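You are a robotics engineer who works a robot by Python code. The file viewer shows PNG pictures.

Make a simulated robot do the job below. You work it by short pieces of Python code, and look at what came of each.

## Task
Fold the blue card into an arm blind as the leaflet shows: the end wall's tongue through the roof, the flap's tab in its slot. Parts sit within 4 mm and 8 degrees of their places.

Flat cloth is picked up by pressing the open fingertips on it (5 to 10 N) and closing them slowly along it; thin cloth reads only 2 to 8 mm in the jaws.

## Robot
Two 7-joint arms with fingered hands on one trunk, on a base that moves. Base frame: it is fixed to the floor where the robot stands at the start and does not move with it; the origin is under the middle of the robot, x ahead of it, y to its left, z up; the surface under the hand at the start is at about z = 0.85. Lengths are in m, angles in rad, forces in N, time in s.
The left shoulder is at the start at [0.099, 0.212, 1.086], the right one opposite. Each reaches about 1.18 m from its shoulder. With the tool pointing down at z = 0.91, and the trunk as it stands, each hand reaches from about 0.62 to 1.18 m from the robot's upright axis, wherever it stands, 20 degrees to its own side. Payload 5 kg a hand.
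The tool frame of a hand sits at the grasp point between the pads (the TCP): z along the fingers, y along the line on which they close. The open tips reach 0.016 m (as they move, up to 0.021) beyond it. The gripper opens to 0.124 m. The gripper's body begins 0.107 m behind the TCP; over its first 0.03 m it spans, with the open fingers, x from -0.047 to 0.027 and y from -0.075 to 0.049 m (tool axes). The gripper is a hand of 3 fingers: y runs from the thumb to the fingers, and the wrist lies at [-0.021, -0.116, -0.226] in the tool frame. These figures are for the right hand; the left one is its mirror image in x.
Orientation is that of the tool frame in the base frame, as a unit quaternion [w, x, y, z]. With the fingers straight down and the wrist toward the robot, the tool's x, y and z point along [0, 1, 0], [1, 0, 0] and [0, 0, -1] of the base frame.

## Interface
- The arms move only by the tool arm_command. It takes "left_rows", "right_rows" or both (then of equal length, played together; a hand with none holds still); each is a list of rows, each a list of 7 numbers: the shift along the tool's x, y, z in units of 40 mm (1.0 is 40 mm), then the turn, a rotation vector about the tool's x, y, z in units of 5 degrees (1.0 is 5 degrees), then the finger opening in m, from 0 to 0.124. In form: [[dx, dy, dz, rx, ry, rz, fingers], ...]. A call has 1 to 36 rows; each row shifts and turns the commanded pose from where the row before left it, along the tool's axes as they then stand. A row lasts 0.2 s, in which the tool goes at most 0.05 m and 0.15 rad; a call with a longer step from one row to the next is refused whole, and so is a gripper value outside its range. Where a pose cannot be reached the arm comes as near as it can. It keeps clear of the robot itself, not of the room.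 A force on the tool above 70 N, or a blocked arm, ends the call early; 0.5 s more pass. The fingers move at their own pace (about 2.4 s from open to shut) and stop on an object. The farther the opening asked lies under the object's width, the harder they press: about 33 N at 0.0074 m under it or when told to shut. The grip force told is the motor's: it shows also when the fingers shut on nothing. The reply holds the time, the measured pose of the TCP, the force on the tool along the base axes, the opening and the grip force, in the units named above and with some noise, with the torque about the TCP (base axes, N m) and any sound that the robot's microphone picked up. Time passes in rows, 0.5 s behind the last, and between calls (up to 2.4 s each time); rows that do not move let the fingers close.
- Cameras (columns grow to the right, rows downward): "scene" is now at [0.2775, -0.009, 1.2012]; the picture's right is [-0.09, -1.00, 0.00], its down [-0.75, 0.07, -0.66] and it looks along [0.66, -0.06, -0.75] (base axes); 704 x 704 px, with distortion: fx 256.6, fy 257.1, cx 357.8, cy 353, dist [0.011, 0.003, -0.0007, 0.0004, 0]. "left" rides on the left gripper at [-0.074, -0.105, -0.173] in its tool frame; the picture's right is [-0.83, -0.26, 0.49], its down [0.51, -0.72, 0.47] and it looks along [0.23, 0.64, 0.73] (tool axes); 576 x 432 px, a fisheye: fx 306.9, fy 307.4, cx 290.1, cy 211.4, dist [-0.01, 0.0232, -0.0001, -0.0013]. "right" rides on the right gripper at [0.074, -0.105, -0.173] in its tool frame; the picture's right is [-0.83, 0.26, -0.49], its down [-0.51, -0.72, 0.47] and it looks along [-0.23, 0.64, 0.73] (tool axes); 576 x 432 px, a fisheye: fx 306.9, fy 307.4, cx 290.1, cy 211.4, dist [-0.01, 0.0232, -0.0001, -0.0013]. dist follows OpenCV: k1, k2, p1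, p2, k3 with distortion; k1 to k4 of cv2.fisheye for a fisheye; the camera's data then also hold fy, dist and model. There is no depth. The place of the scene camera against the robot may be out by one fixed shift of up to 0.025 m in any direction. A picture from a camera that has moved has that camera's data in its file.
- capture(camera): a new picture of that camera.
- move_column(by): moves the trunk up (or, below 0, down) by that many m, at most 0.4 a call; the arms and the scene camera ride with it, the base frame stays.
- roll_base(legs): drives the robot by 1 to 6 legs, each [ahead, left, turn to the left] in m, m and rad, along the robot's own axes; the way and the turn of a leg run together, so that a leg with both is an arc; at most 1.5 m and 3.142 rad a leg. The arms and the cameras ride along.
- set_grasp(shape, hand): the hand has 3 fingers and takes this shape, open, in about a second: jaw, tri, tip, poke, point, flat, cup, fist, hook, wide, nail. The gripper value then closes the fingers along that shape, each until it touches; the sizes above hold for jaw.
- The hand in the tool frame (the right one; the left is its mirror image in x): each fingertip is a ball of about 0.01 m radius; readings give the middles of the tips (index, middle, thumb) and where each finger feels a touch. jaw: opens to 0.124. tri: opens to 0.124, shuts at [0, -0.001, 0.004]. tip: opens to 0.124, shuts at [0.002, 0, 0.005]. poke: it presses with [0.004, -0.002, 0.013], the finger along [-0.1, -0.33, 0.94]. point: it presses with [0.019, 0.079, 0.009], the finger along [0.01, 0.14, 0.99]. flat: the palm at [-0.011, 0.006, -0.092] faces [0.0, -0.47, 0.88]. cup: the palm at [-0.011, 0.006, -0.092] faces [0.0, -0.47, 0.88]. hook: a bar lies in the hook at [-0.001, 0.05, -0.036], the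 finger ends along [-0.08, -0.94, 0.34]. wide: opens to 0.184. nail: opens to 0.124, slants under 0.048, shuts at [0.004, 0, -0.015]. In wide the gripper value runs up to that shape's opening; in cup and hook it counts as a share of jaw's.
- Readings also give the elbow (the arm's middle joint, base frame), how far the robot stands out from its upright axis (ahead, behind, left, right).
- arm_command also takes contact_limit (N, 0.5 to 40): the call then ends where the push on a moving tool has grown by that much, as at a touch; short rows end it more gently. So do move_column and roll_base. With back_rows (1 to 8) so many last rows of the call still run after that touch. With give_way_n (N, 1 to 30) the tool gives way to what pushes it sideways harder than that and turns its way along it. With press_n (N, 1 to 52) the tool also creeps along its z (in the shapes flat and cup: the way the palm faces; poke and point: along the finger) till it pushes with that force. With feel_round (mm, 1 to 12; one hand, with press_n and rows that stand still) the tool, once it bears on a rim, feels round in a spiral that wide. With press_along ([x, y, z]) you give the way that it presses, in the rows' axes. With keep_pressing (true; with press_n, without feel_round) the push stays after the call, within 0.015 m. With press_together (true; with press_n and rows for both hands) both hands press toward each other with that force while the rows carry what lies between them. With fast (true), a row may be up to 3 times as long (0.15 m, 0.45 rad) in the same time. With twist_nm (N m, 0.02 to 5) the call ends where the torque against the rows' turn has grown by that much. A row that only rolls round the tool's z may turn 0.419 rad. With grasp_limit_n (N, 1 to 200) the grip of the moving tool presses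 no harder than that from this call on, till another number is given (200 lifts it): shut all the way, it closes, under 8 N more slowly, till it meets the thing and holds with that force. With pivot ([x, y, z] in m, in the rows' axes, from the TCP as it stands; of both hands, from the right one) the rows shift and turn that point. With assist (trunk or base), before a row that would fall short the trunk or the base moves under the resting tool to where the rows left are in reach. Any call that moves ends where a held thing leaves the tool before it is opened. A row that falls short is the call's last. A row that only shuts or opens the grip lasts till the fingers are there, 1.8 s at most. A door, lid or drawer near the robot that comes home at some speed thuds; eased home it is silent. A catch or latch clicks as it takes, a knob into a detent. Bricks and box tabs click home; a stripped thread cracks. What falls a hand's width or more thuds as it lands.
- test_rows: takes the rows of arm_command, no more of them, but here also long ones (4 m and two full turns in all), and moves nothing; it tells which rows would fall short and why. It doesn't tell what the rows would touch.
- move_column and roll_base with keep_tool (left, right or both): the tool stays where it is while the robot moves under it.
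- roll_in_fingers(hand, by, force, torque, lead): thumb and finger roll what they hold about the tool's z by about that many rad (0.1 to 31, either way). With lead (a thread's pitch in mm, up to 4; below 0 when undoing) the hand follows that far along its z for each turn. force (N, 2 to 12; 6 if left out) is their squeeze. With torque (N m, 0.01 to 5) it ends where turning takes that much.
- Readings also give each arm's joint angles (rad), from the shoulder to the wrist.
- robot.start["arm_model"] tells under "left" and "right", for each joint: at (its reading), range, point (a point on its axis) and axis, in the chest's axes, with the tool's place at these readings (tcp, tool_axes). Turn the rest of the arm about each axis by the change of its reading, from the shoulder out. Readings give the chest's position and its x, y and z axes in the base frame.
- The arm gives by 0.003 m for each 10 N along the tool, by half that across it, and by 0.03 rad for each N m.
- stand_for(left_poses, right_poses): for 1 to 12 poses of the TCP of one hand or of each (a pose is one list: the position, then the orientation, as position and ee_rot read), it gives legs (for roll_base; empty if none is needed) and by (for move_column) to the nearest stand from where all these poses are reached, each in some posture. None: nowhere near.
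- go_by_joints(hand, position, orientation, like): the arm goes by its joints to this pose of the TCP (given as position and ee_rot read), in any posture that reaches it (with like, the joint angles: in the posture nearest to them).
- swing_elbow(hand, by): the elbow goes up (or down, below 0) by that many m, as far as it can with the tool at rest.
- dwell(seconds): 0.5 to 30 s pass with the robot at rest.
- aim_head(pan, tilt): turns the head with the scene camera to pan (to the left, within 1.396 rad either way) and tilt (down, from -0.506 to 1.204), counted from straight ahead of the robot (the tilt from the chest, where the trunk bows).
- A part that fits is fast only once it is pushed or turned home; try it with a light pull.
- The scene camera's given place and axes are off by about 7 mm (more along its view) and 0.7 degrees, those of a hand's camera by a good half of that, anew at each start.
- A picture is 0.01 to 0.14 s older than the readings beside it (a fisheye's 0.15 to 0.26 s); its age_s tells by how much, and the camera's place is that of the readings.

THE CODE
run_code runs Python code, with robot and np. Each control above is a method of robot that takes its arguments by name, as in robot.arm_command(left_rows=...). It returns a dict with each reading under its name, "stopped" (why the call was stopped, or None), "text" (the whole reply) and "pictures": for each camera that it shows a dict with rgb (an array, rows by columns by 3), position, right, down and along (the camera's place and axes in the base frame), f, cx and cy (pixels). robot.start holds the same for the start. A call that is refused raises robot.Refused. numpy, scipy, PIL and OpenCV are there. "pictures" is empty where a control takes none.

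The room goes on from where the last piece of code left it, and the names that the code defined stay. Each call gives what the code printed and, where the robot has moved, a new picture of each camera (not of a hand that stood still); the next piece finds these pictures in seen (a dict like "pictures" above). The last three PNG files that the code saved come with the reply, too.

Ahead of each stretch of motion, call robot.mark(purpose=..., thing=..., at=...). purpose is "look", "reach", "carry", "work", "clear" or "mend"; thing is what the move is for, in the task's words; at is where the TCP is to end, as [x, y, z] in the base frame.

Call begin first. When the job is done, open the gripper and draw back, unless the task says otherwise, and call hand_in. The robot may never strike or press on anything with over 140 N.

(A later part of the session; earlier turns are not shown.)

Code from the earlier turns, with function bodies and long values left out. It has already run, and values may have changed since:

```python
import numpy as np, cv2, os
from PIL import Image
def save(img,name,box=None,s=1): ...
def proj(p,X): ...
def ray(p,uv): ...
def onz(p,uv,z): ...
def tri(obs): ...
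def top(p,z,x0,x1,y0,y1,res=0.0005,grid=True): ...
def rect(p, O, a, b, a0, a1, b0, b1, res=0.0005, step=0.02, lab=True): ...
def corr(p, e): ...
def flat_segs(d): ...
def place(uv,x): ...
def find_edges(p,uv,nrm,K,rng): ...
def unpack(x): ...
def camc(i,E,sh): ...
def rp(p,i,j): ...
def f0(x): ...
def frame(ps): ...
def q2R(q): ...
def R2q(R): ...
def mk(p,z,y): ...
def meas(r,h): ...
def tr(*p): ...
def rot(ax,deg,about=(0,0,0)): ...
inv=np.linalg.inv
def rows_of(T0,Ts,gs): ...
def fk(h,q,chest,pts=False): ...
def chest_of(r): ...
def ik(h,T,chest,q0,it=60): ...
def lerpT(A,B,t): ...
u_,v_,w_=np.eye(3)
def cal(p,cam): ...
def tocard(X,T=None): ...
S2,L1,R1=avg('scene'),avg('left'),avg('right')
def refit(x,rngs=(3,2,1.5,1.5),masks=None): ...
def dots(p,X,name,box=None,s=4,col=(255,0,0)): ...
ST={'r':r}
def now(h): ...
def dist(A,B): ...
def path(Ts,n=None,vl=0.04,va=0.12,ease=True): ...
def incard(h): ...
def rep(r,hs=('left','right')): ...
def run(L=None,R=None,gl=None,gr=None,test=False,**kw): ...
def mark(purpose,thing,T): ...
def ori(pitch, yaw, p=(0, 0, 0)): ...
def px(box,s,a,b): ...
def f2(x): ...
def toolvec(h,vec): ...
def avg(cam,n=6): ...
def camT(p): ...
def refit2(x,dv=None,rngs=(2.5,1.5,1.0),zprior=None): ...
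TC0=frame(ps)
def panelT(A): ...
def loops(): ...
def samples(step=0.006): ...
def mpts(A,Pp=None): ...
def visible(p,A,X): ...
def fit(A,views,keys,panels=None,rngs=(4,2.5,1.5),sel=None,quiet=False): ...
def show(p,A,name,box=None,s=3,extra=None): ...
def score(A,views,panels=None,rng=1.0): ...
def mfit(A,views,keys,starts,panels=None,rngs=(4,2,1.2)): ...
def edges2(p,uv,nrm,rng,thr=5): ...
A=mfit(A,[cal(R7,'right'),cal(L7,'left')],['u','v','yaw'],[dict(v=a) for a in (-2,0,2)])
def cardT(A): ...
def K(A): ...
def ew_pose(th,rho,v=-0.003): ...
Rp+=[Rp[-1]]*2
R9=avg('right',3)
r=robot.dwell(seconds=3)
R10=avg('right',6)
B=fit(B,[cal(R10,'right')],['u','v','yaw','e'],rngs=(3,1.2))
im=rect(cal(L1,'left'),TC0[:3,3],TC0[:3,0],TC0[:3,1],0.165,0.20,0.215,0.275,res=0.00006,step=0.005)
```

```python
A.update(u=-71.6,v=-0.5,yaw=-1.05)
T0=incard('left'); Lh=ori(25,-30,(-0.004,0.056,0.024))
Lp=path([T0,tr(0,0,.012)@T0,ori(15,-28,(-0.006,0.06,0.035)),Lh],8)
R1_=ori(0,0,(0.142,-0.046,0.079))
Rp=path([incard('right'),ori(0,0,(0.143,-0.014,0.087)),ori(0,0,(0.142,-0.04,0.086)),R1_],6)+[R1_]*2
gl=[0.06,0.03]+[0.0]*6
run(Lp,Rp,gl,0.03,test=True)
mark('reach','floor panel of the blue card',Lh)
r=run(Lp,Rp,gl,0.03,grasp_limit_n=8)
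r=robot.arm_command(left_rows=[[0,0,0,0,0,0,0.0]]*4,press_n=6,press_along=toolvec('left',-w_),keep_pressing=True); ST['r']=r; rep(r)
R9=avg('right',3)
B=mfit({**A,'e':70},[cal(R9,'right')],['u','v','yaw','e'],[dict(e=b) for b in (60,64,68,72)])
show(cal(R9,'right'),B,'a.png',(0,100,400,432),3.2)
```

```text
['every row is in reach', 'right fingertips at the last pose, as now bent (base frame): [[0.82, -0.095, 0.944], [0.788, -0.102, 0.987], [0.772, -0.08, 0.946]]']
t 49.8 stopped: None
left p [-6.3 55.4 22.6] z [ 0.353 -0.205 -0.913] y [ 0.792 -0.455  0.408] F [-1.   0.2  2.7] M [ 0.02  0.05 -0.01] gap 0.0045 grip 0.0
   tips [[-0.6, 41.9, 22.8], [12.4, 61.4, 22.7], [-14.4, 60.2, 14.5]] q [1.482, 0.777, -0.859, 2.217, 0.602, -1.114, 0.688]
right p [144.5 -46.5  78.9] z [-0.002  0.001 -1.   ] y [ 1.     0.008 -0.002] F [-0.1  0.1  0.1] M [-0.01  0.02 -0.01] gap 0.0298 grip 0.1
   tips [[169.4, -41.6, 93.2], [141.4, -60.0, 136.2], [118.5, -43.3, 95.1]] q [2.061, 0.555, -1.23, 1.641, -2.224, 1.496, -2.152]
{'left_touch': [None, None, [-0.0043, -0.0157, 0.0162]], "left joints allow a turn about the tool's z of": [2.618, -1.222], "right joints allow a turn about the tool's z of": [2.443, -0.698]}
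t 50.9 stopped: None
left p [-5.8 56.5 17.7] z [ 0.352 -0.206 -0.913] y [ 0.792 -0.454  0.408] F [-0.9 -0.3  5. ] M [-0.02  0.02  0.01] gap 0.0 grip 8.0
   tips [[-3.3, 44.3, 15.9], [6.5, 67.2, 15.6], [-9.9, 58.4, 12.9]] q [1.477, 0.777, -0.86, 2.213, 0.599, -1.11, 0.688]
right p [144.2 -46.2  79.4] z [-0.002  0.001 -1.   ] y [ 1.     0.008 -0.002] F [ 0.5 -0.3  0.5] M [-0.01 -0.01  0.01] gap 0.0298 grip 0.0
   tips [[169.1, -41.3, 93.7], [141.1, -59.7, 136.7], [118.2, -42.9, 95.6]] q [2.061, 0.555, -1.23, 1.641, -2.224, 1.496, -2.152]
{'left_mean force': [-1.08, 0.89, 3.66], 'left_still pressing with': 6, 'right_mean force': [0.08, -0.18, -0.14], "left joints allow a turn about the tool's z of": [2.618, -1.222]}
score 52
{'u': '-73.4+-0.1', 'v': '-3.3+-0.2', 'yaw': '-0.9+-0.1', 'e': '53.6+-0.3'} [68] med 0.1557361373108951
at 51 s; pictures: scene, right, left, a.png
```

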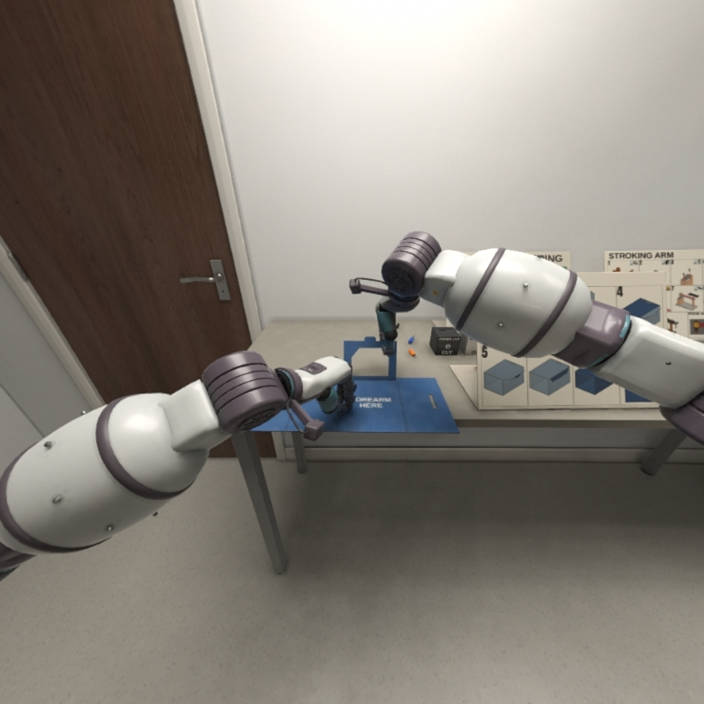

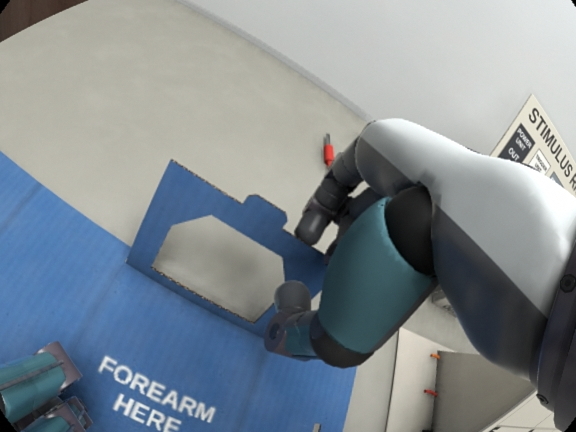

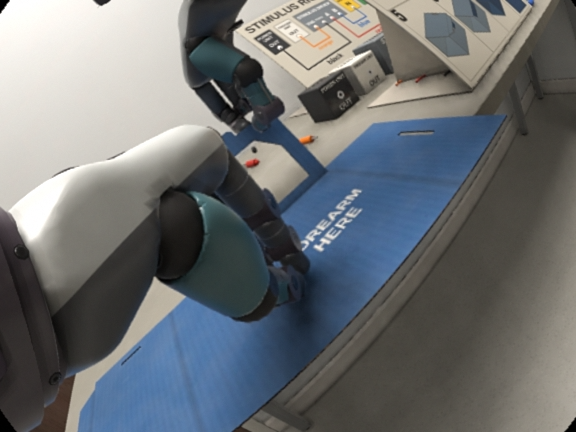

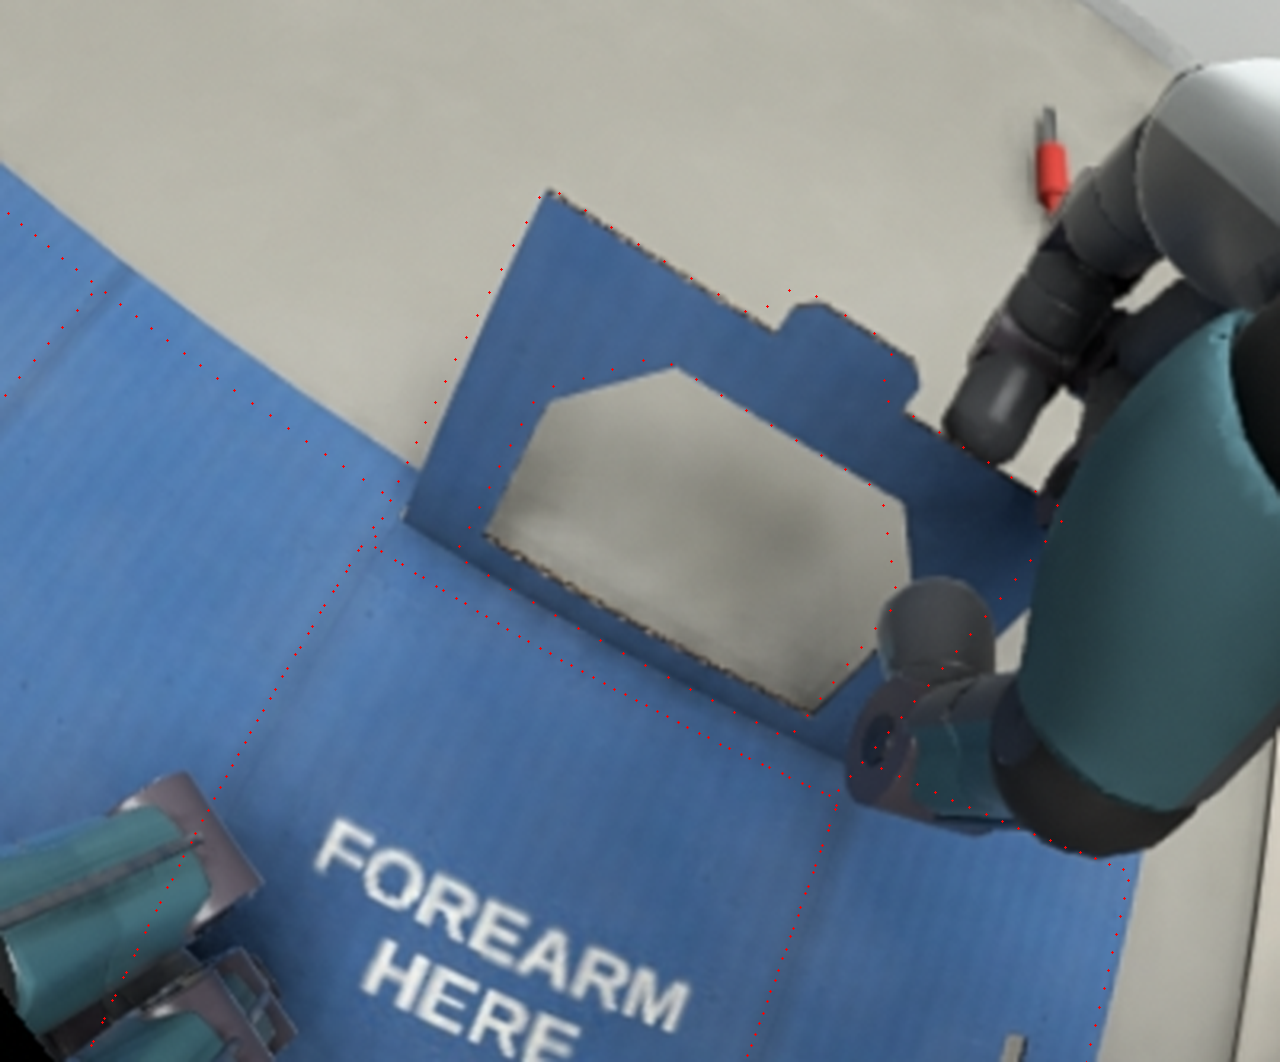

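```python
L9=avg('left',3)
B=mfit({**A,'e':62},[cal(R9,'right')],['u','v','yaw','e'],[dict(u=a,v=b,yaw=c,e=e_) for a in (-66,-61) for b in (-8,-4) for c in (-1,-2) for e_ in (60,)],rngs=(6,3,1.5))
B2=mfit(B,[cal(L9,'left')],['u','v','yaw','e'],[dict(v=B['v']+b) for b in (-2,0,2)])
show(cal(R9,'right'),B,'a.png',(0,100,400,432),3.2)
```

```text
score 127
{'u': '-63.5+-0.1', 'v': '-6.5+-0.1', 'yaw': '-1.0+-0.0', 'e': '65.8+-0.1'} [169] med 0.28354618781593377
score 240
{'u': '-62.7+-0.1', 'v': '-8.0+-0.1', 'yaw': '-0.8+-0.0', 'e': '62.3+-0.6'} [291] med 0.1940853628289105
at 51 s; pictures: a.png
```

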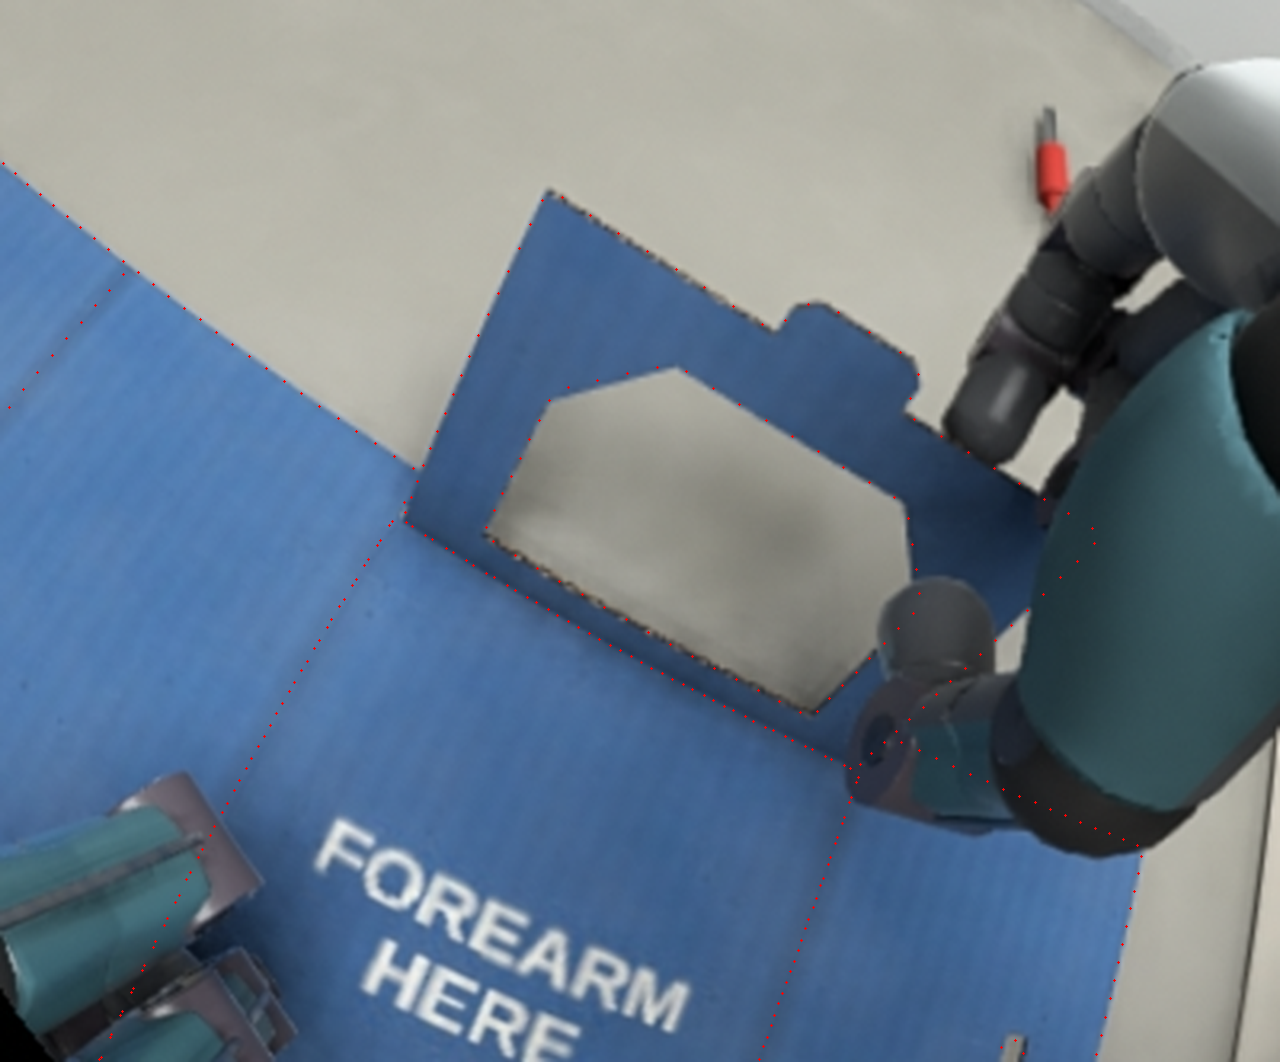

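```python
A.update(u=-63.3,v=-7.0,yaw=-0.95)
def ew2(th,v=-0.035):
    t=np.radians(th)
    if th<=108: rho=(0.0937+0.0107*np.cos(t))/np.sin(t)
    else: rho=np.interp(th,[108,120,150],[0.0951,0.095,0.094])
    return ew_pose(th,rho,v)
Rp=[ew2(t) for t in (72,82,94,106,116,123,127.5,129,129)]
mark('work','overfold the end wall of the blue card',Rp[-1])
r=run(None,Rp,None,0.03)
R9=avg('right',3)
B=mfit({**A,'e':129},[cal(R9,'right')],['u','v','yaw','e'],[dict(e=b) for b in (125,129,133)])
show(cal(R9,'right'),B,'a.png',(0,100,400,432),3.2)
Rb=ori(0,0,(0.125,-0.046,0.081))
Rp=[ew2(t) for t in (126,119,110,100)]+path([ew2(100),Rb],3)+[Rb]*3
mark('work','ease off the end wall of the blue card',Rp[-1])
r=run(None,Rp,None,[0.03]*4+[0.046]*6)
R10=avg('right',4)
B=mfit({**A,'e':85},[cal(R10,'right')],['u','v','yaw','e'],[dict(e=b) for b in (74,78,82,86,90)])
show(cal(R10,'right'),B,'b.png',(0,100,400,432),3.2)
```

```text
t 52.9 stopped: None
right p [ 37.  -44.2  64.4] z [ 0.  0. -1.] y [ 1.    -0.005  0.   ] F [ 1.1 -0.1  0.4] M [-0.03  0.01 -0.01] gap 0.0307 grip 0.1
   tips [[62.3, -40.6, 79.3], [33.7, -57.6, 121.7], [11.1, -40.6, 80.6]] q [2.021, 0.656, -1.234, 1.951, -2.234, 1.606, -1.967]
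{'left_still pressing with': 6, 'right_touch': [[0.009, 0.0202, -0.0048], None, None], "right joints allow a turn about the tool's z of": [5.236, -0.873]}
score 117
{'u': '-67.9+-0.1', 'v': '-4.2+-0.1', 'yaw': '-3.4+-0.0', 'e': '129.3+-0.1'} [161] med 0.30949312150750097
t 55.0 stopped: None
right p [125.1 -47.4  80.7] z [ 0.    -0.003 -1.   ] y [ 1.    -0.002  0.   ] F [ 0.3 -0.6 -0.3] M [-0.    0.01  0.  ] gap 0.0455 grip 0.0
   tips [[158.3, -44.8, 95.5], [120.0, -60.8, 137.4], [91.3, -44.2, 95.9]] q [2.063, 0.576, -1.234, 1.695, -2.22, 1.52, -2.115]
{'left_mean force': [-0.46, -0.05, 5.55], 'left_still pressing with': 6, 'right_mean force': [0.25, 0.13, 0.39], "right joints allow a turn about the tool's z of": [5.585, -0.698]}
score 57
{'u': '-60.2+-0.1', 'v': '-7.3+-0.1', 'yaw': '-1.9+-0.1', 'e': '106.6+-0.3'} [93] med 0.37885152319886184
at 55 s; pictures: scene, right, a.png, b.png
```

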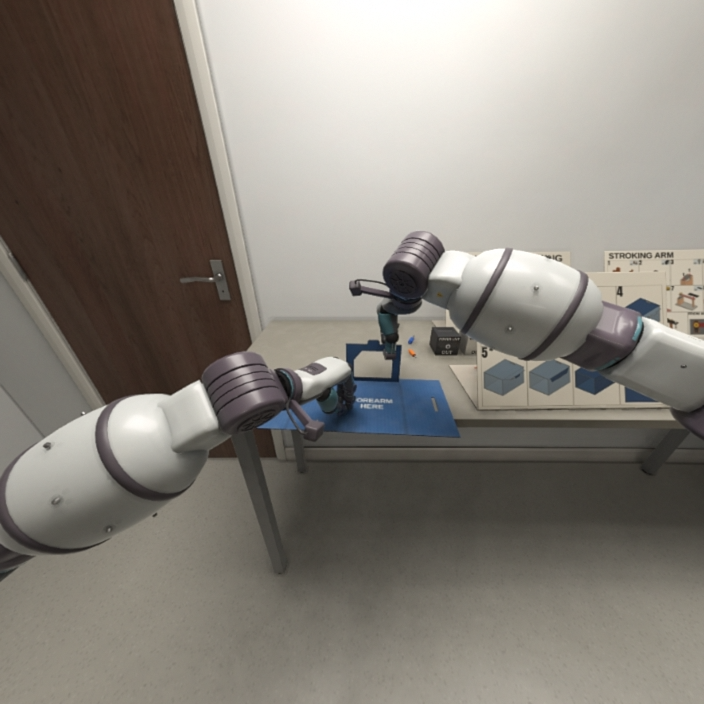

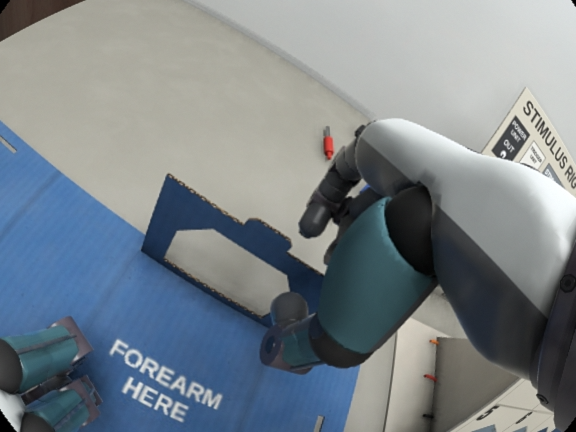

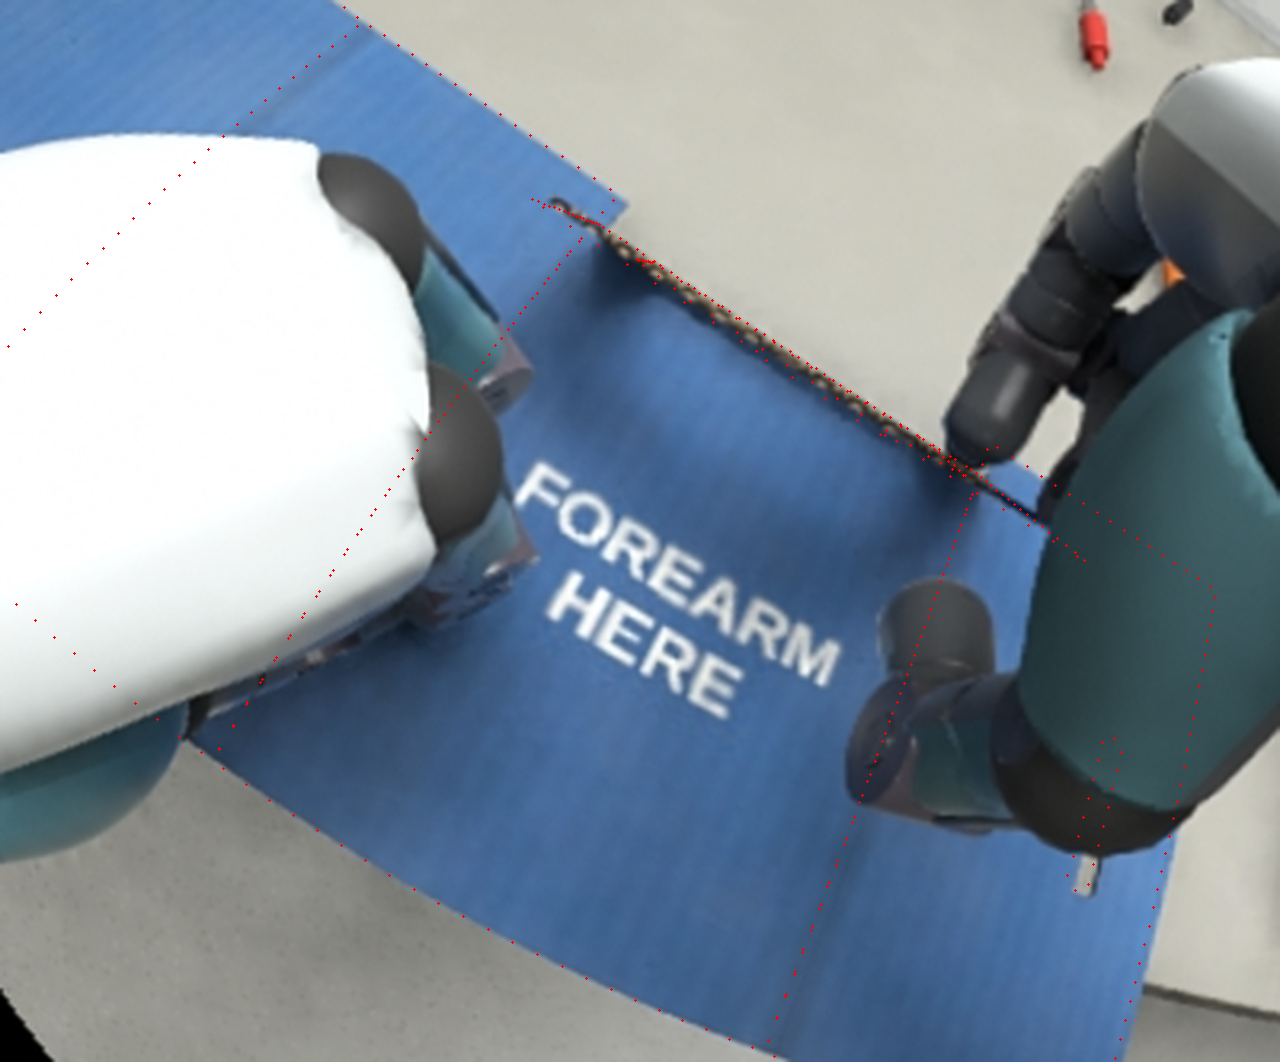

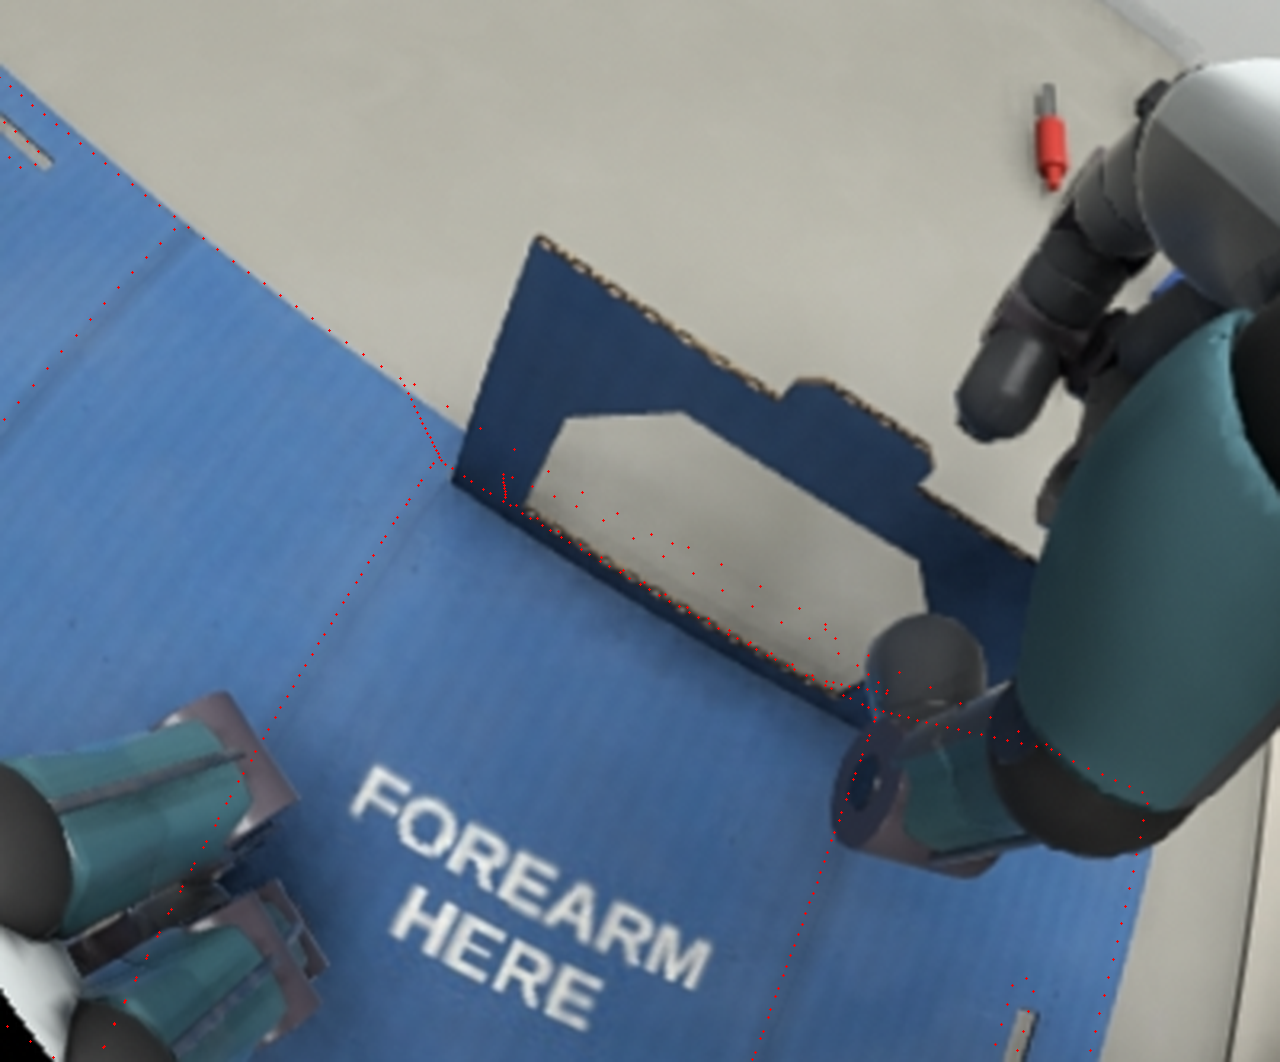

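```python
def scan(A,views,key,vals,panels):
    sc=[score({**A,key:a},views,panels,1.5) for a in vals]; return {**A,key:float(vals[int(np.argmax(sc))])}
def fit_ew(p,A,e0,e1):
    B=mfit(A,[p],['u','v','yaw'],[dict(u=A['u']+a,v=A['v']+b) for a in (-2,2) for b in (-3,0,3)],panels='brlo',rngs=(5,2.5,1.5))
    B=scan(B,[p],'e',np.arange(e0,e1,1.0),'e')
    return fit(B,[p],['u','v','yaw','e'],rngs=(2.5,1.5))
A.update(u=-67,v=-7,yaw=-3.3,e=85)
B=fit_ew(cal(R10,'right'),A,72,100)
show(cal(R10,'right'),B,'b.png',(0,100,400,432),3.2)
B9=mfit({**B,'e':129},[cal(R9,'right')],['u','v','yaw','e'],[dict(e=b) for b in (125,128,131)])
```

```text
score 70
{'u': '-65.6+-0.1', 'v': '-4.4+-0.1', 'yaw': '-3.9+-0.0'} [89] med 0.22810922104817372
{'u': '-65.6+-0.1', 'v': '-4.4+-0.1', 'yaw': '-3.9+-0.0', 'e': '84.7+-0.1'} [143] med 0.22253007659666602
score 128
{'u': '-67.9+-0.1', 'v': '-4.3+-0.1', 'yaw': '-3.3+-0.0', 'e': '128.7+-0.1'} [169] med 0.2933694235039829
at 55 s; pictures: b.png
```

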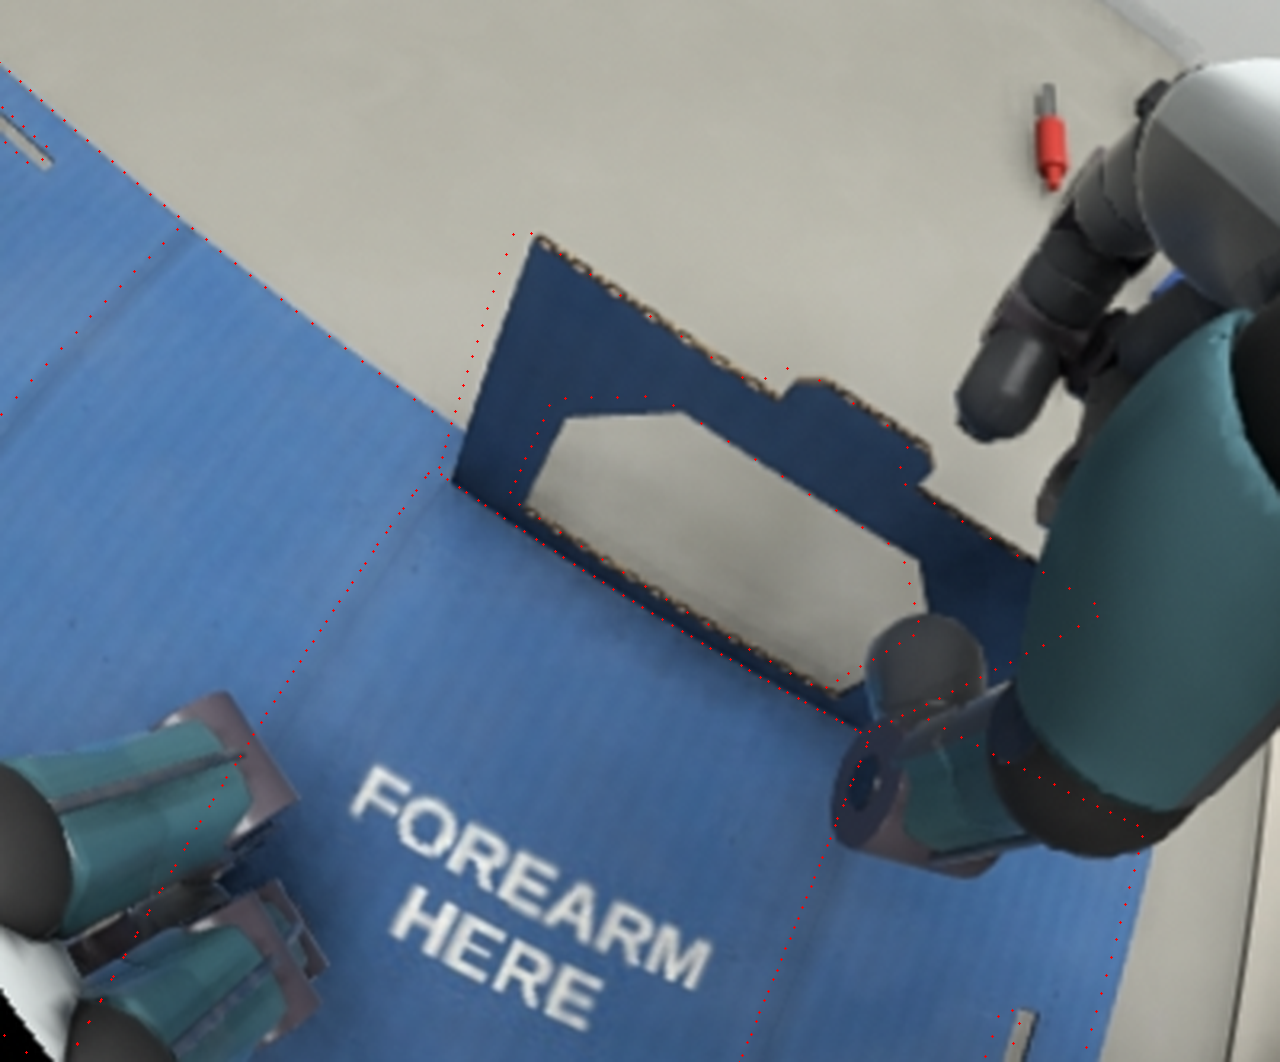

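```python
def polish(B,views,keys,panels=None):
    B=scan(B,views,'v',B['v']+np.arange(-7,7.1,0.7),panels)
    return fit(B,views,keys,panels,rngs=(2.5,1.5))
B=polish(B,[cal(R10,'right')],['u','v','yaw','e'])
show(cal(R10,'right'),B,'b.png',(0,100,400,432),3.2)
B9=polish(B9,[cal(R9,'right')],['u','v','yaw','e'])
L10,S10=avg('left',3),avg('scene',3)
BL=polish(B,[cal(L10,'left')],['u','v','yaw','e'])
BS=fit(B,[cal(S10,'scene')],['u','v','yaw','e'],rngs=(1.5,1))
```

```text
{'u': '-65.9+-0.1', 'v': '-8.6+-0.1', 'yaw': '-3.9+-0.0', 'e': '84.6+-0.1'} [181] med 0.3195617383458451
{'u': '-68.0+-0.1', 'v': '-4.3+-0.1', 'yaw': '-3.4+-0.0', 'e': '127.6+-0.1'} [191] med 0.3043811128972932
{'u': '-67.9+-0.1', 'v': '-9.5+-0.1', 'yaw': '-3.6+-0.0', 'e': '77.8+-0.7'} [310] med 0.35920252784288853
{'u': '-65.8+-0.2', 'v': '-9.3+-0.1', 'yaw': '-3.4+-0.1', 'e': '84.9+-0.4'} [246] med 0.1270117450596224
at 55 s; pictures: b.png
```

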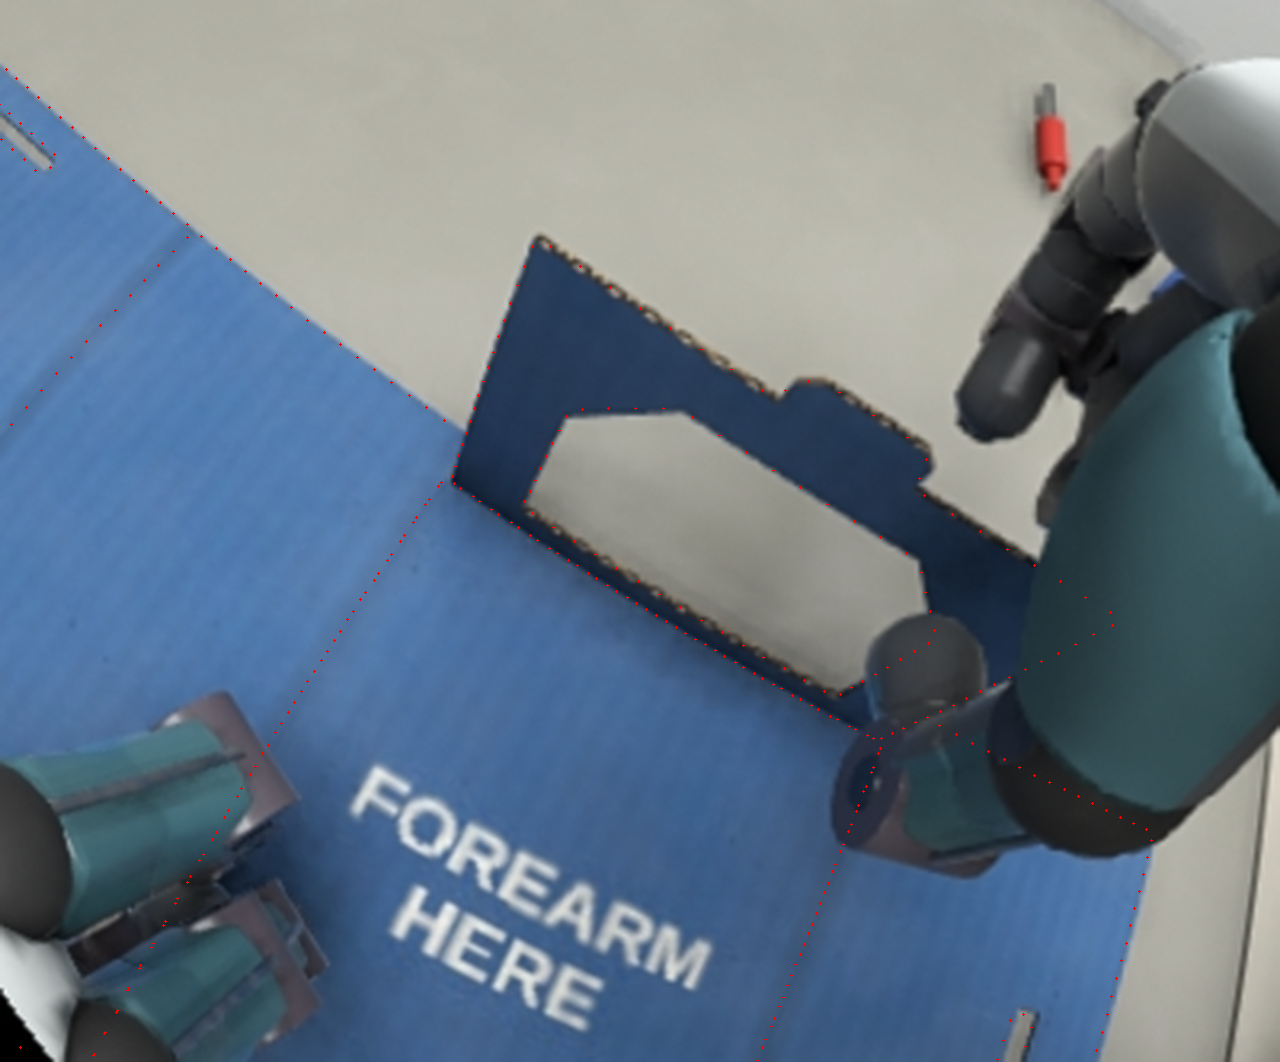

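```python
A=dict(B)
for e0 in (126,128,130):
    B9=fit({**A,'u':-67,'yaw':-3.5,'e':e0},[cal(R9,'right')],['u','v','yaw','e'],rngs=(3,2,1.5))
B9t=fit({**B9,'tilt':0},[cal(R9,'right')],['u','v','yaw','e','tilt'],rngs=(2,1.5))
show(cal(R9,'right'),B9,'a.png',(130,130,390,432),4.5)
```

```text
{'u': '-68.2+-0.1', 'v': '-7.5+-0.1', 'yaw': '-3.4+-0.0', 'e': '127.6+-0.1'} [168] med 0.3075075707780808
{'u': '-68.2+-0.1', 'v': '-7.5+-0.1', 'yaw': '-3.4+-0.0', 'e': '127.6+-0.1'} [168] med 0.30335370976821485
{'u': '-68.2+-0.1', 'v': '-7.6+-0.1', 'yaw': '-3.4+-0.0', 'e': '127.7+-0.1'} [186] med 0.2947412325365675
{'u': '-68.1+-0.1', 'v': '-7.4+-0.1', 'yaw': '-3.5+-0.0', 'e': '127.7+-0.1', 'tilt': '-0.4+-0.1'} [181] med 0.10759919871090187
at 55 s; pictures: a.png
```

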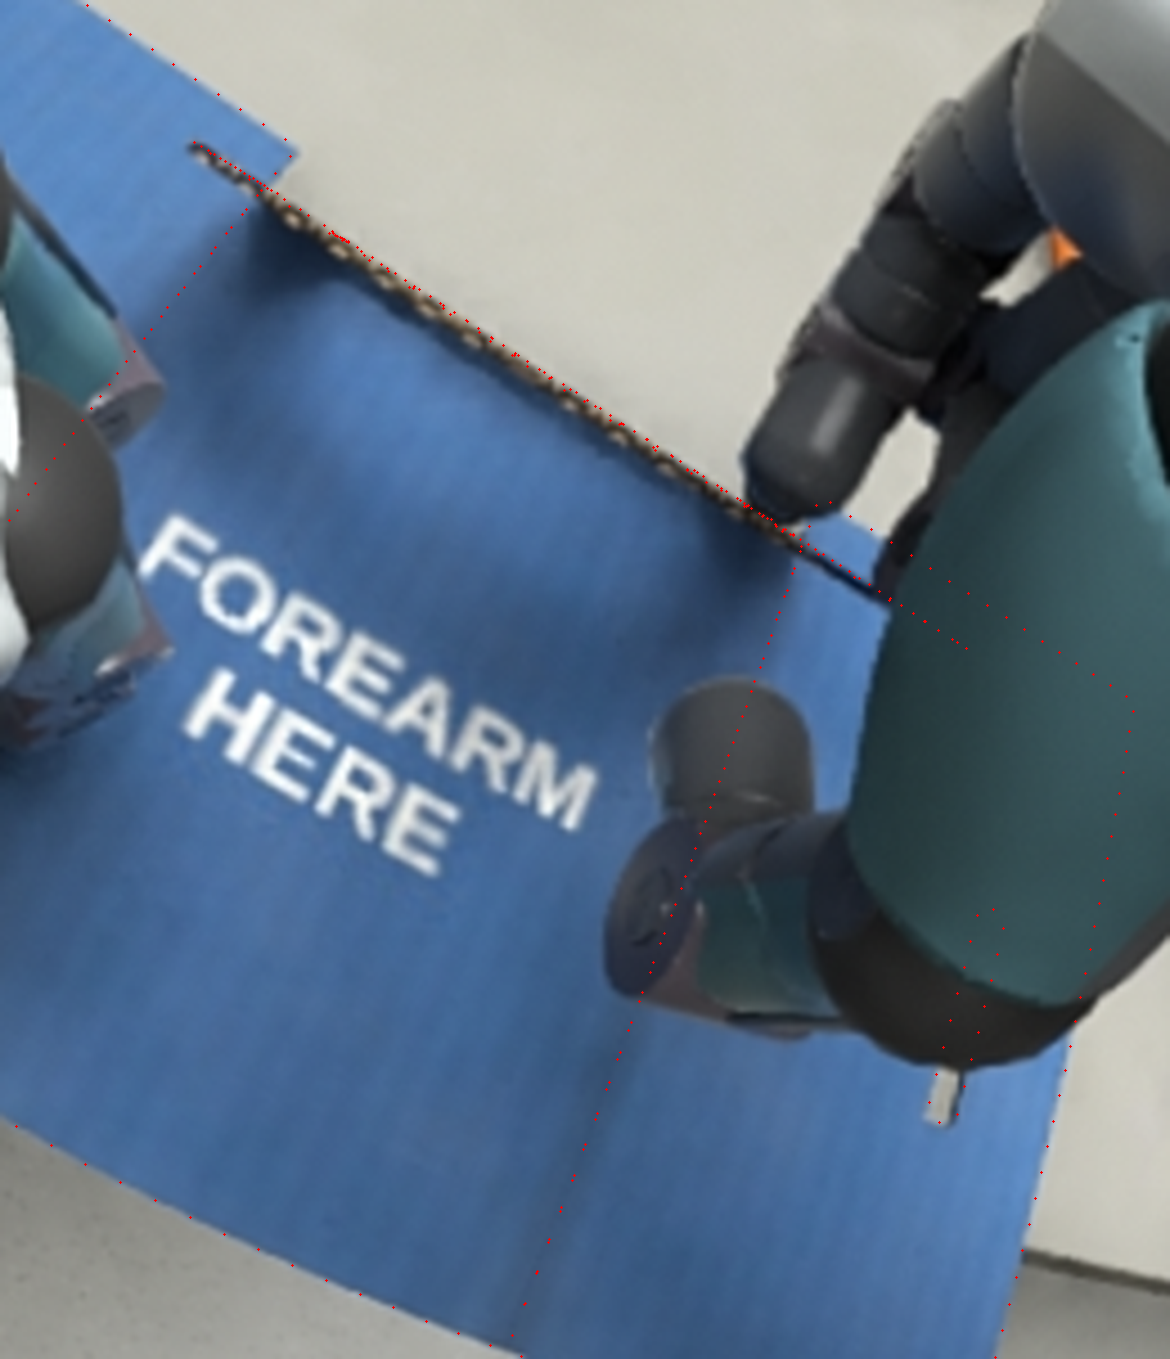

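```python
print(ST['r']['right_fingertips'])
Cidx=np.array(ST['r']['right_fingertips'][0])
r=robot.arm_command(left_rows=[[0,0,0,0,0,0,0.0]]*2,press_n=10,press_along=toolvec('left',-w_),keep_pressing=True); ST['r']=r; rep(r,['left'])
A.update(u=-66.6,v=-8.5,yaw=-3.7)
def ew3(th): return ew_pose(th,0.098-0.0107*np.radians(th-85),-0.034)
Rp=[ew3(t) for t in (80,88,99,110,119,126,130,131,131)]
mark('work','overfold the end wall of the blue card',Rp[-1])
r=run(None,Rp,None,0.046)
R11=avg('right',3)
B=fit({**A,'e':131},[cal(R11,'right')],['u','v','yaw','e'],rngs=(4,2.5,1.5)); B=polish(B,[cal(R11,'right')],['u','v','yaw','e'])
show(cal(R11,'right'),B,'a.png',(130,130,390,432),4.5)
```

```text
[[0.0027, 0.0332, -0.0148], [-0.0135, -0.0051, -0.0567], [0.0031, -0.0338, -0.0153]]
t 55.6 stopped: None
left p [-6.4 55.8 18.7] z [ 0.353 -0.207 -0.912] y [ 0.791 -0.454  0.409] F [-1.5  0.4  9.9] M [-0.03  0.06 -0.01] gap 0.0 grip 8.3
   tips [[-3.9, 43.5, 16.9], [5.9, 66.5, 16.6], [-10.8, 58.2, 14.1]] q [1.473, 0.778, -0.86, 2.215, 0.595, -1.107, 0.688]
{'left_mean force': [-1.02, 0.61, 7.48], 'left_still pressing with': 10, 'left_touch': [None, None, [-0.003, -0.0049, 0.01]], 'right_mean force': [-0.3, 0.0, -0.29], "left joints allow a turn about the tool's z of": [2.618, -1.222]}
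t 57.9 stopped: None
right p [ 28.1 -48.1  60. ] z [ 0.002 -0.001 -1.   ] y [ 1.    -0.002  0.002] F [ 0.3 -0.5  0.4] M [ 0.01 -0.01 -0.02] gap 0.0473 grip 0.1
   tips [[61.2, -45.0, 74.5], [22.9, -61.5, 116.7], [-5.7, -44.9, 75.2]] q [2.018, 0.67, -1.239, 1.977, -2.234, 1.606, -1.953]
{'left_still pressing with': 10, 'left_touch': [None, None, [-0.0037, -0.0051, 0.0101]], 'right_touch': [[0.0079, 0.0279, -0.0036], None, None], "right joints allow a turn about the tool's z of": [5.236, -0.873]}
{'u': '-65.3+-0.1', 'v': '-10.9+-0.1', 'yaw': '-3.7+-0.0', 'e': '131.9+-0.0'} [195] med 0.23180897963119654
{'u': '-65.3+-0.1', 'v': '-11.0+-0.1', 'yaw': '-3.7+-0.0', 'e': '131.9+-0.0'} [194] med 0.20154683748606417
at 58 s; pictures: scene, right, a.png
```

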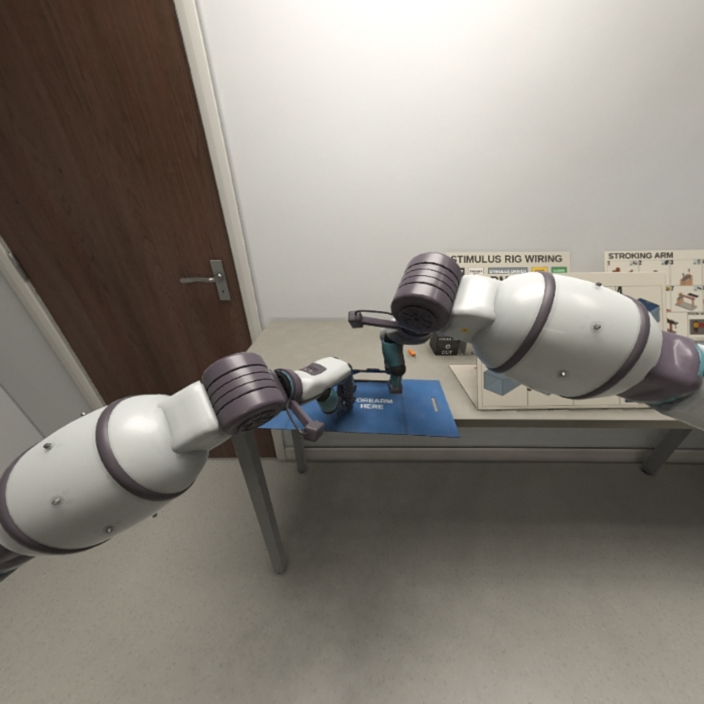

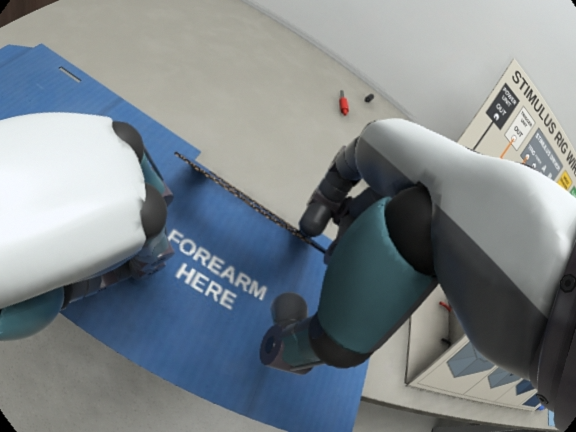

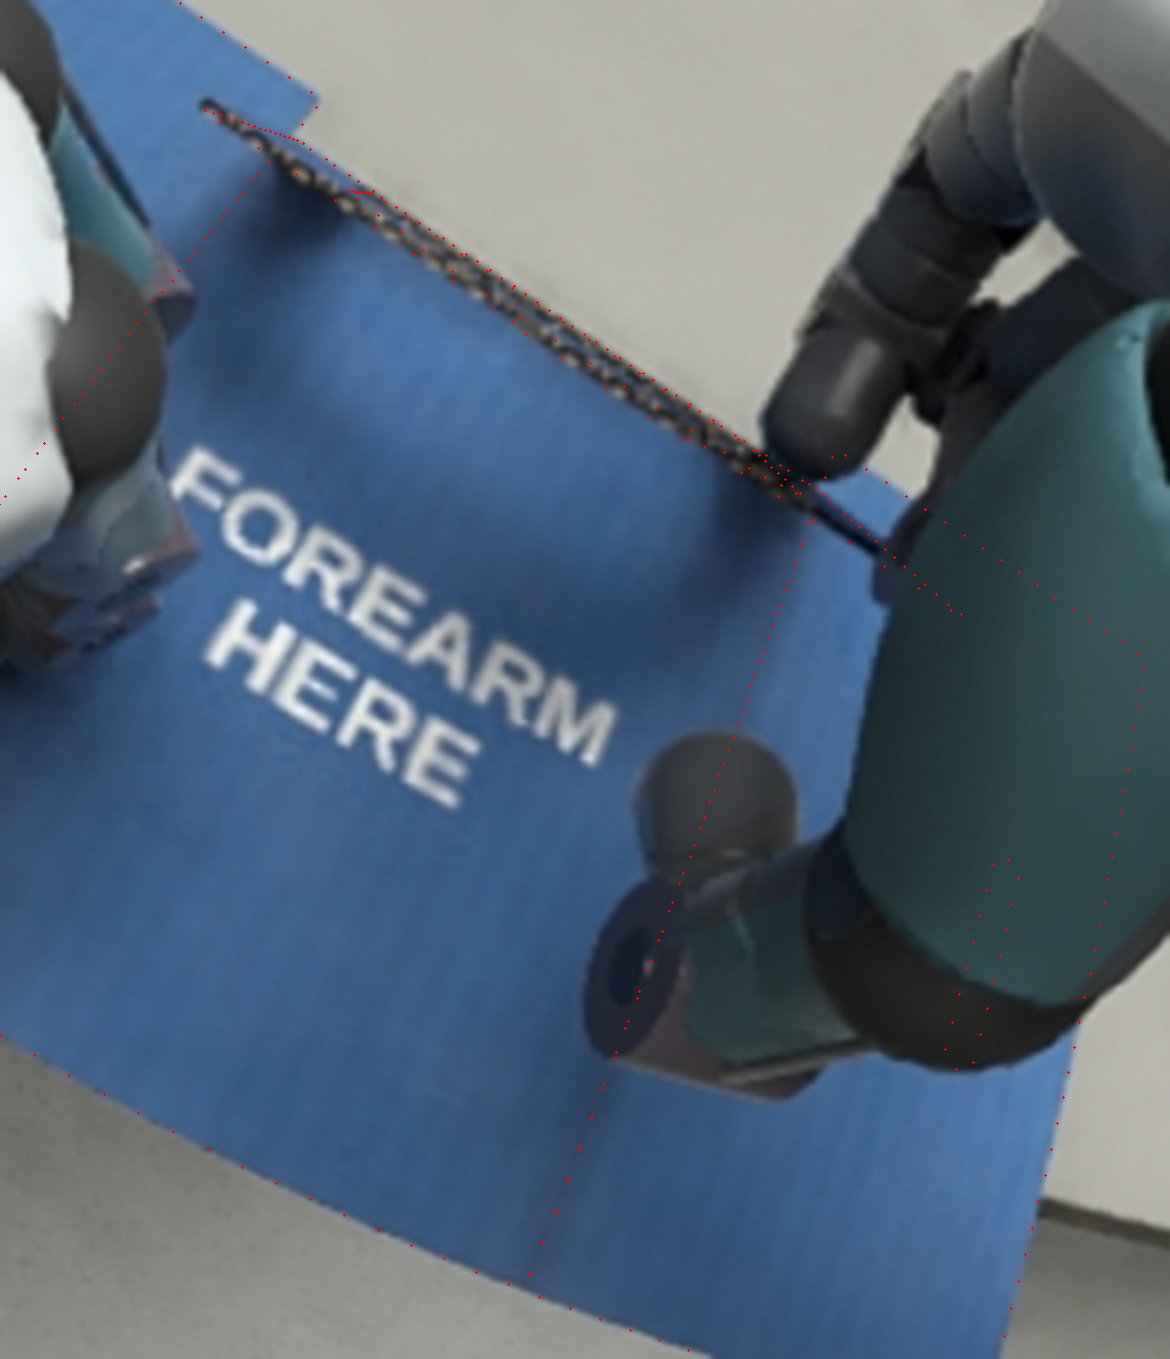

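```python
off=inv(ew3(131))@incard('right')
Rp=[ew3(t)@off for t in (132,132.4,132.4,132.4,130,124,115,104,93,84,80)]; Rp+=[Rp[-1]]*2
mark('work','overfold and ease off the end wall of the blue card',Rp[-1])
r=run(None,Rp,None,0.046)
R12=avg('right',4)
B=scan(B,[cal(R12,'right')],'e',np.arange(82,97,1.0),'e')
B=fit(B,[cal(R12,'right')],['u','v','yaw','e'],rngs=(4,2.5,1.5)); B=polish(B,[cal(R12,'right')],['u','v','yaw','e'])
show(cal(R12,'right'),B,'a.png',(100,130,360,400),4.8)
```

```text
t 61.5 stopped: None
right p [106.7 -53.5  79.8] z [ 0.  0. -1.] y [ 1.    -0.002  0.   ] F [-0.3  0.1 -0.2] M [ 0.03 -0.01  0.01] gap 0.0457 grip 0.1
   tips [[140.6, -51.1, 95.3], [101.6, -67.0, 136.5], [72.9, -50.3, 95.1]] q [2.059, 0.604, -1.234, 1.754, -2.215, 1.536, -2.089]
{'left_mean force': [-2.1, 1.46, 9.85], 'left_still pressing with': 10, 'left_touch': [None, None, [-0.0034, -0.0044, 0.0107]], 'right_mean force': [0.02, -0.11, -0.11], "right joints allow a turn about the tool's z of": [5.411, -0.698]}
{'u': '-65.1+-0.1', 'v': '-9.6+-0.1', 'yaw': '-3.8+-0.0', 'e': '96.0+-0.1'} [169] med 0.30285604231607016
{'u': '-65.1+-0.1', 'v': '-9.6+-0.1', 'yaw': '-3.8+-0.0', 'e': '96.0+-0.1'} [170] med 0.2973006300622701
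at 61 s; pictures: scene, right, a.png
```

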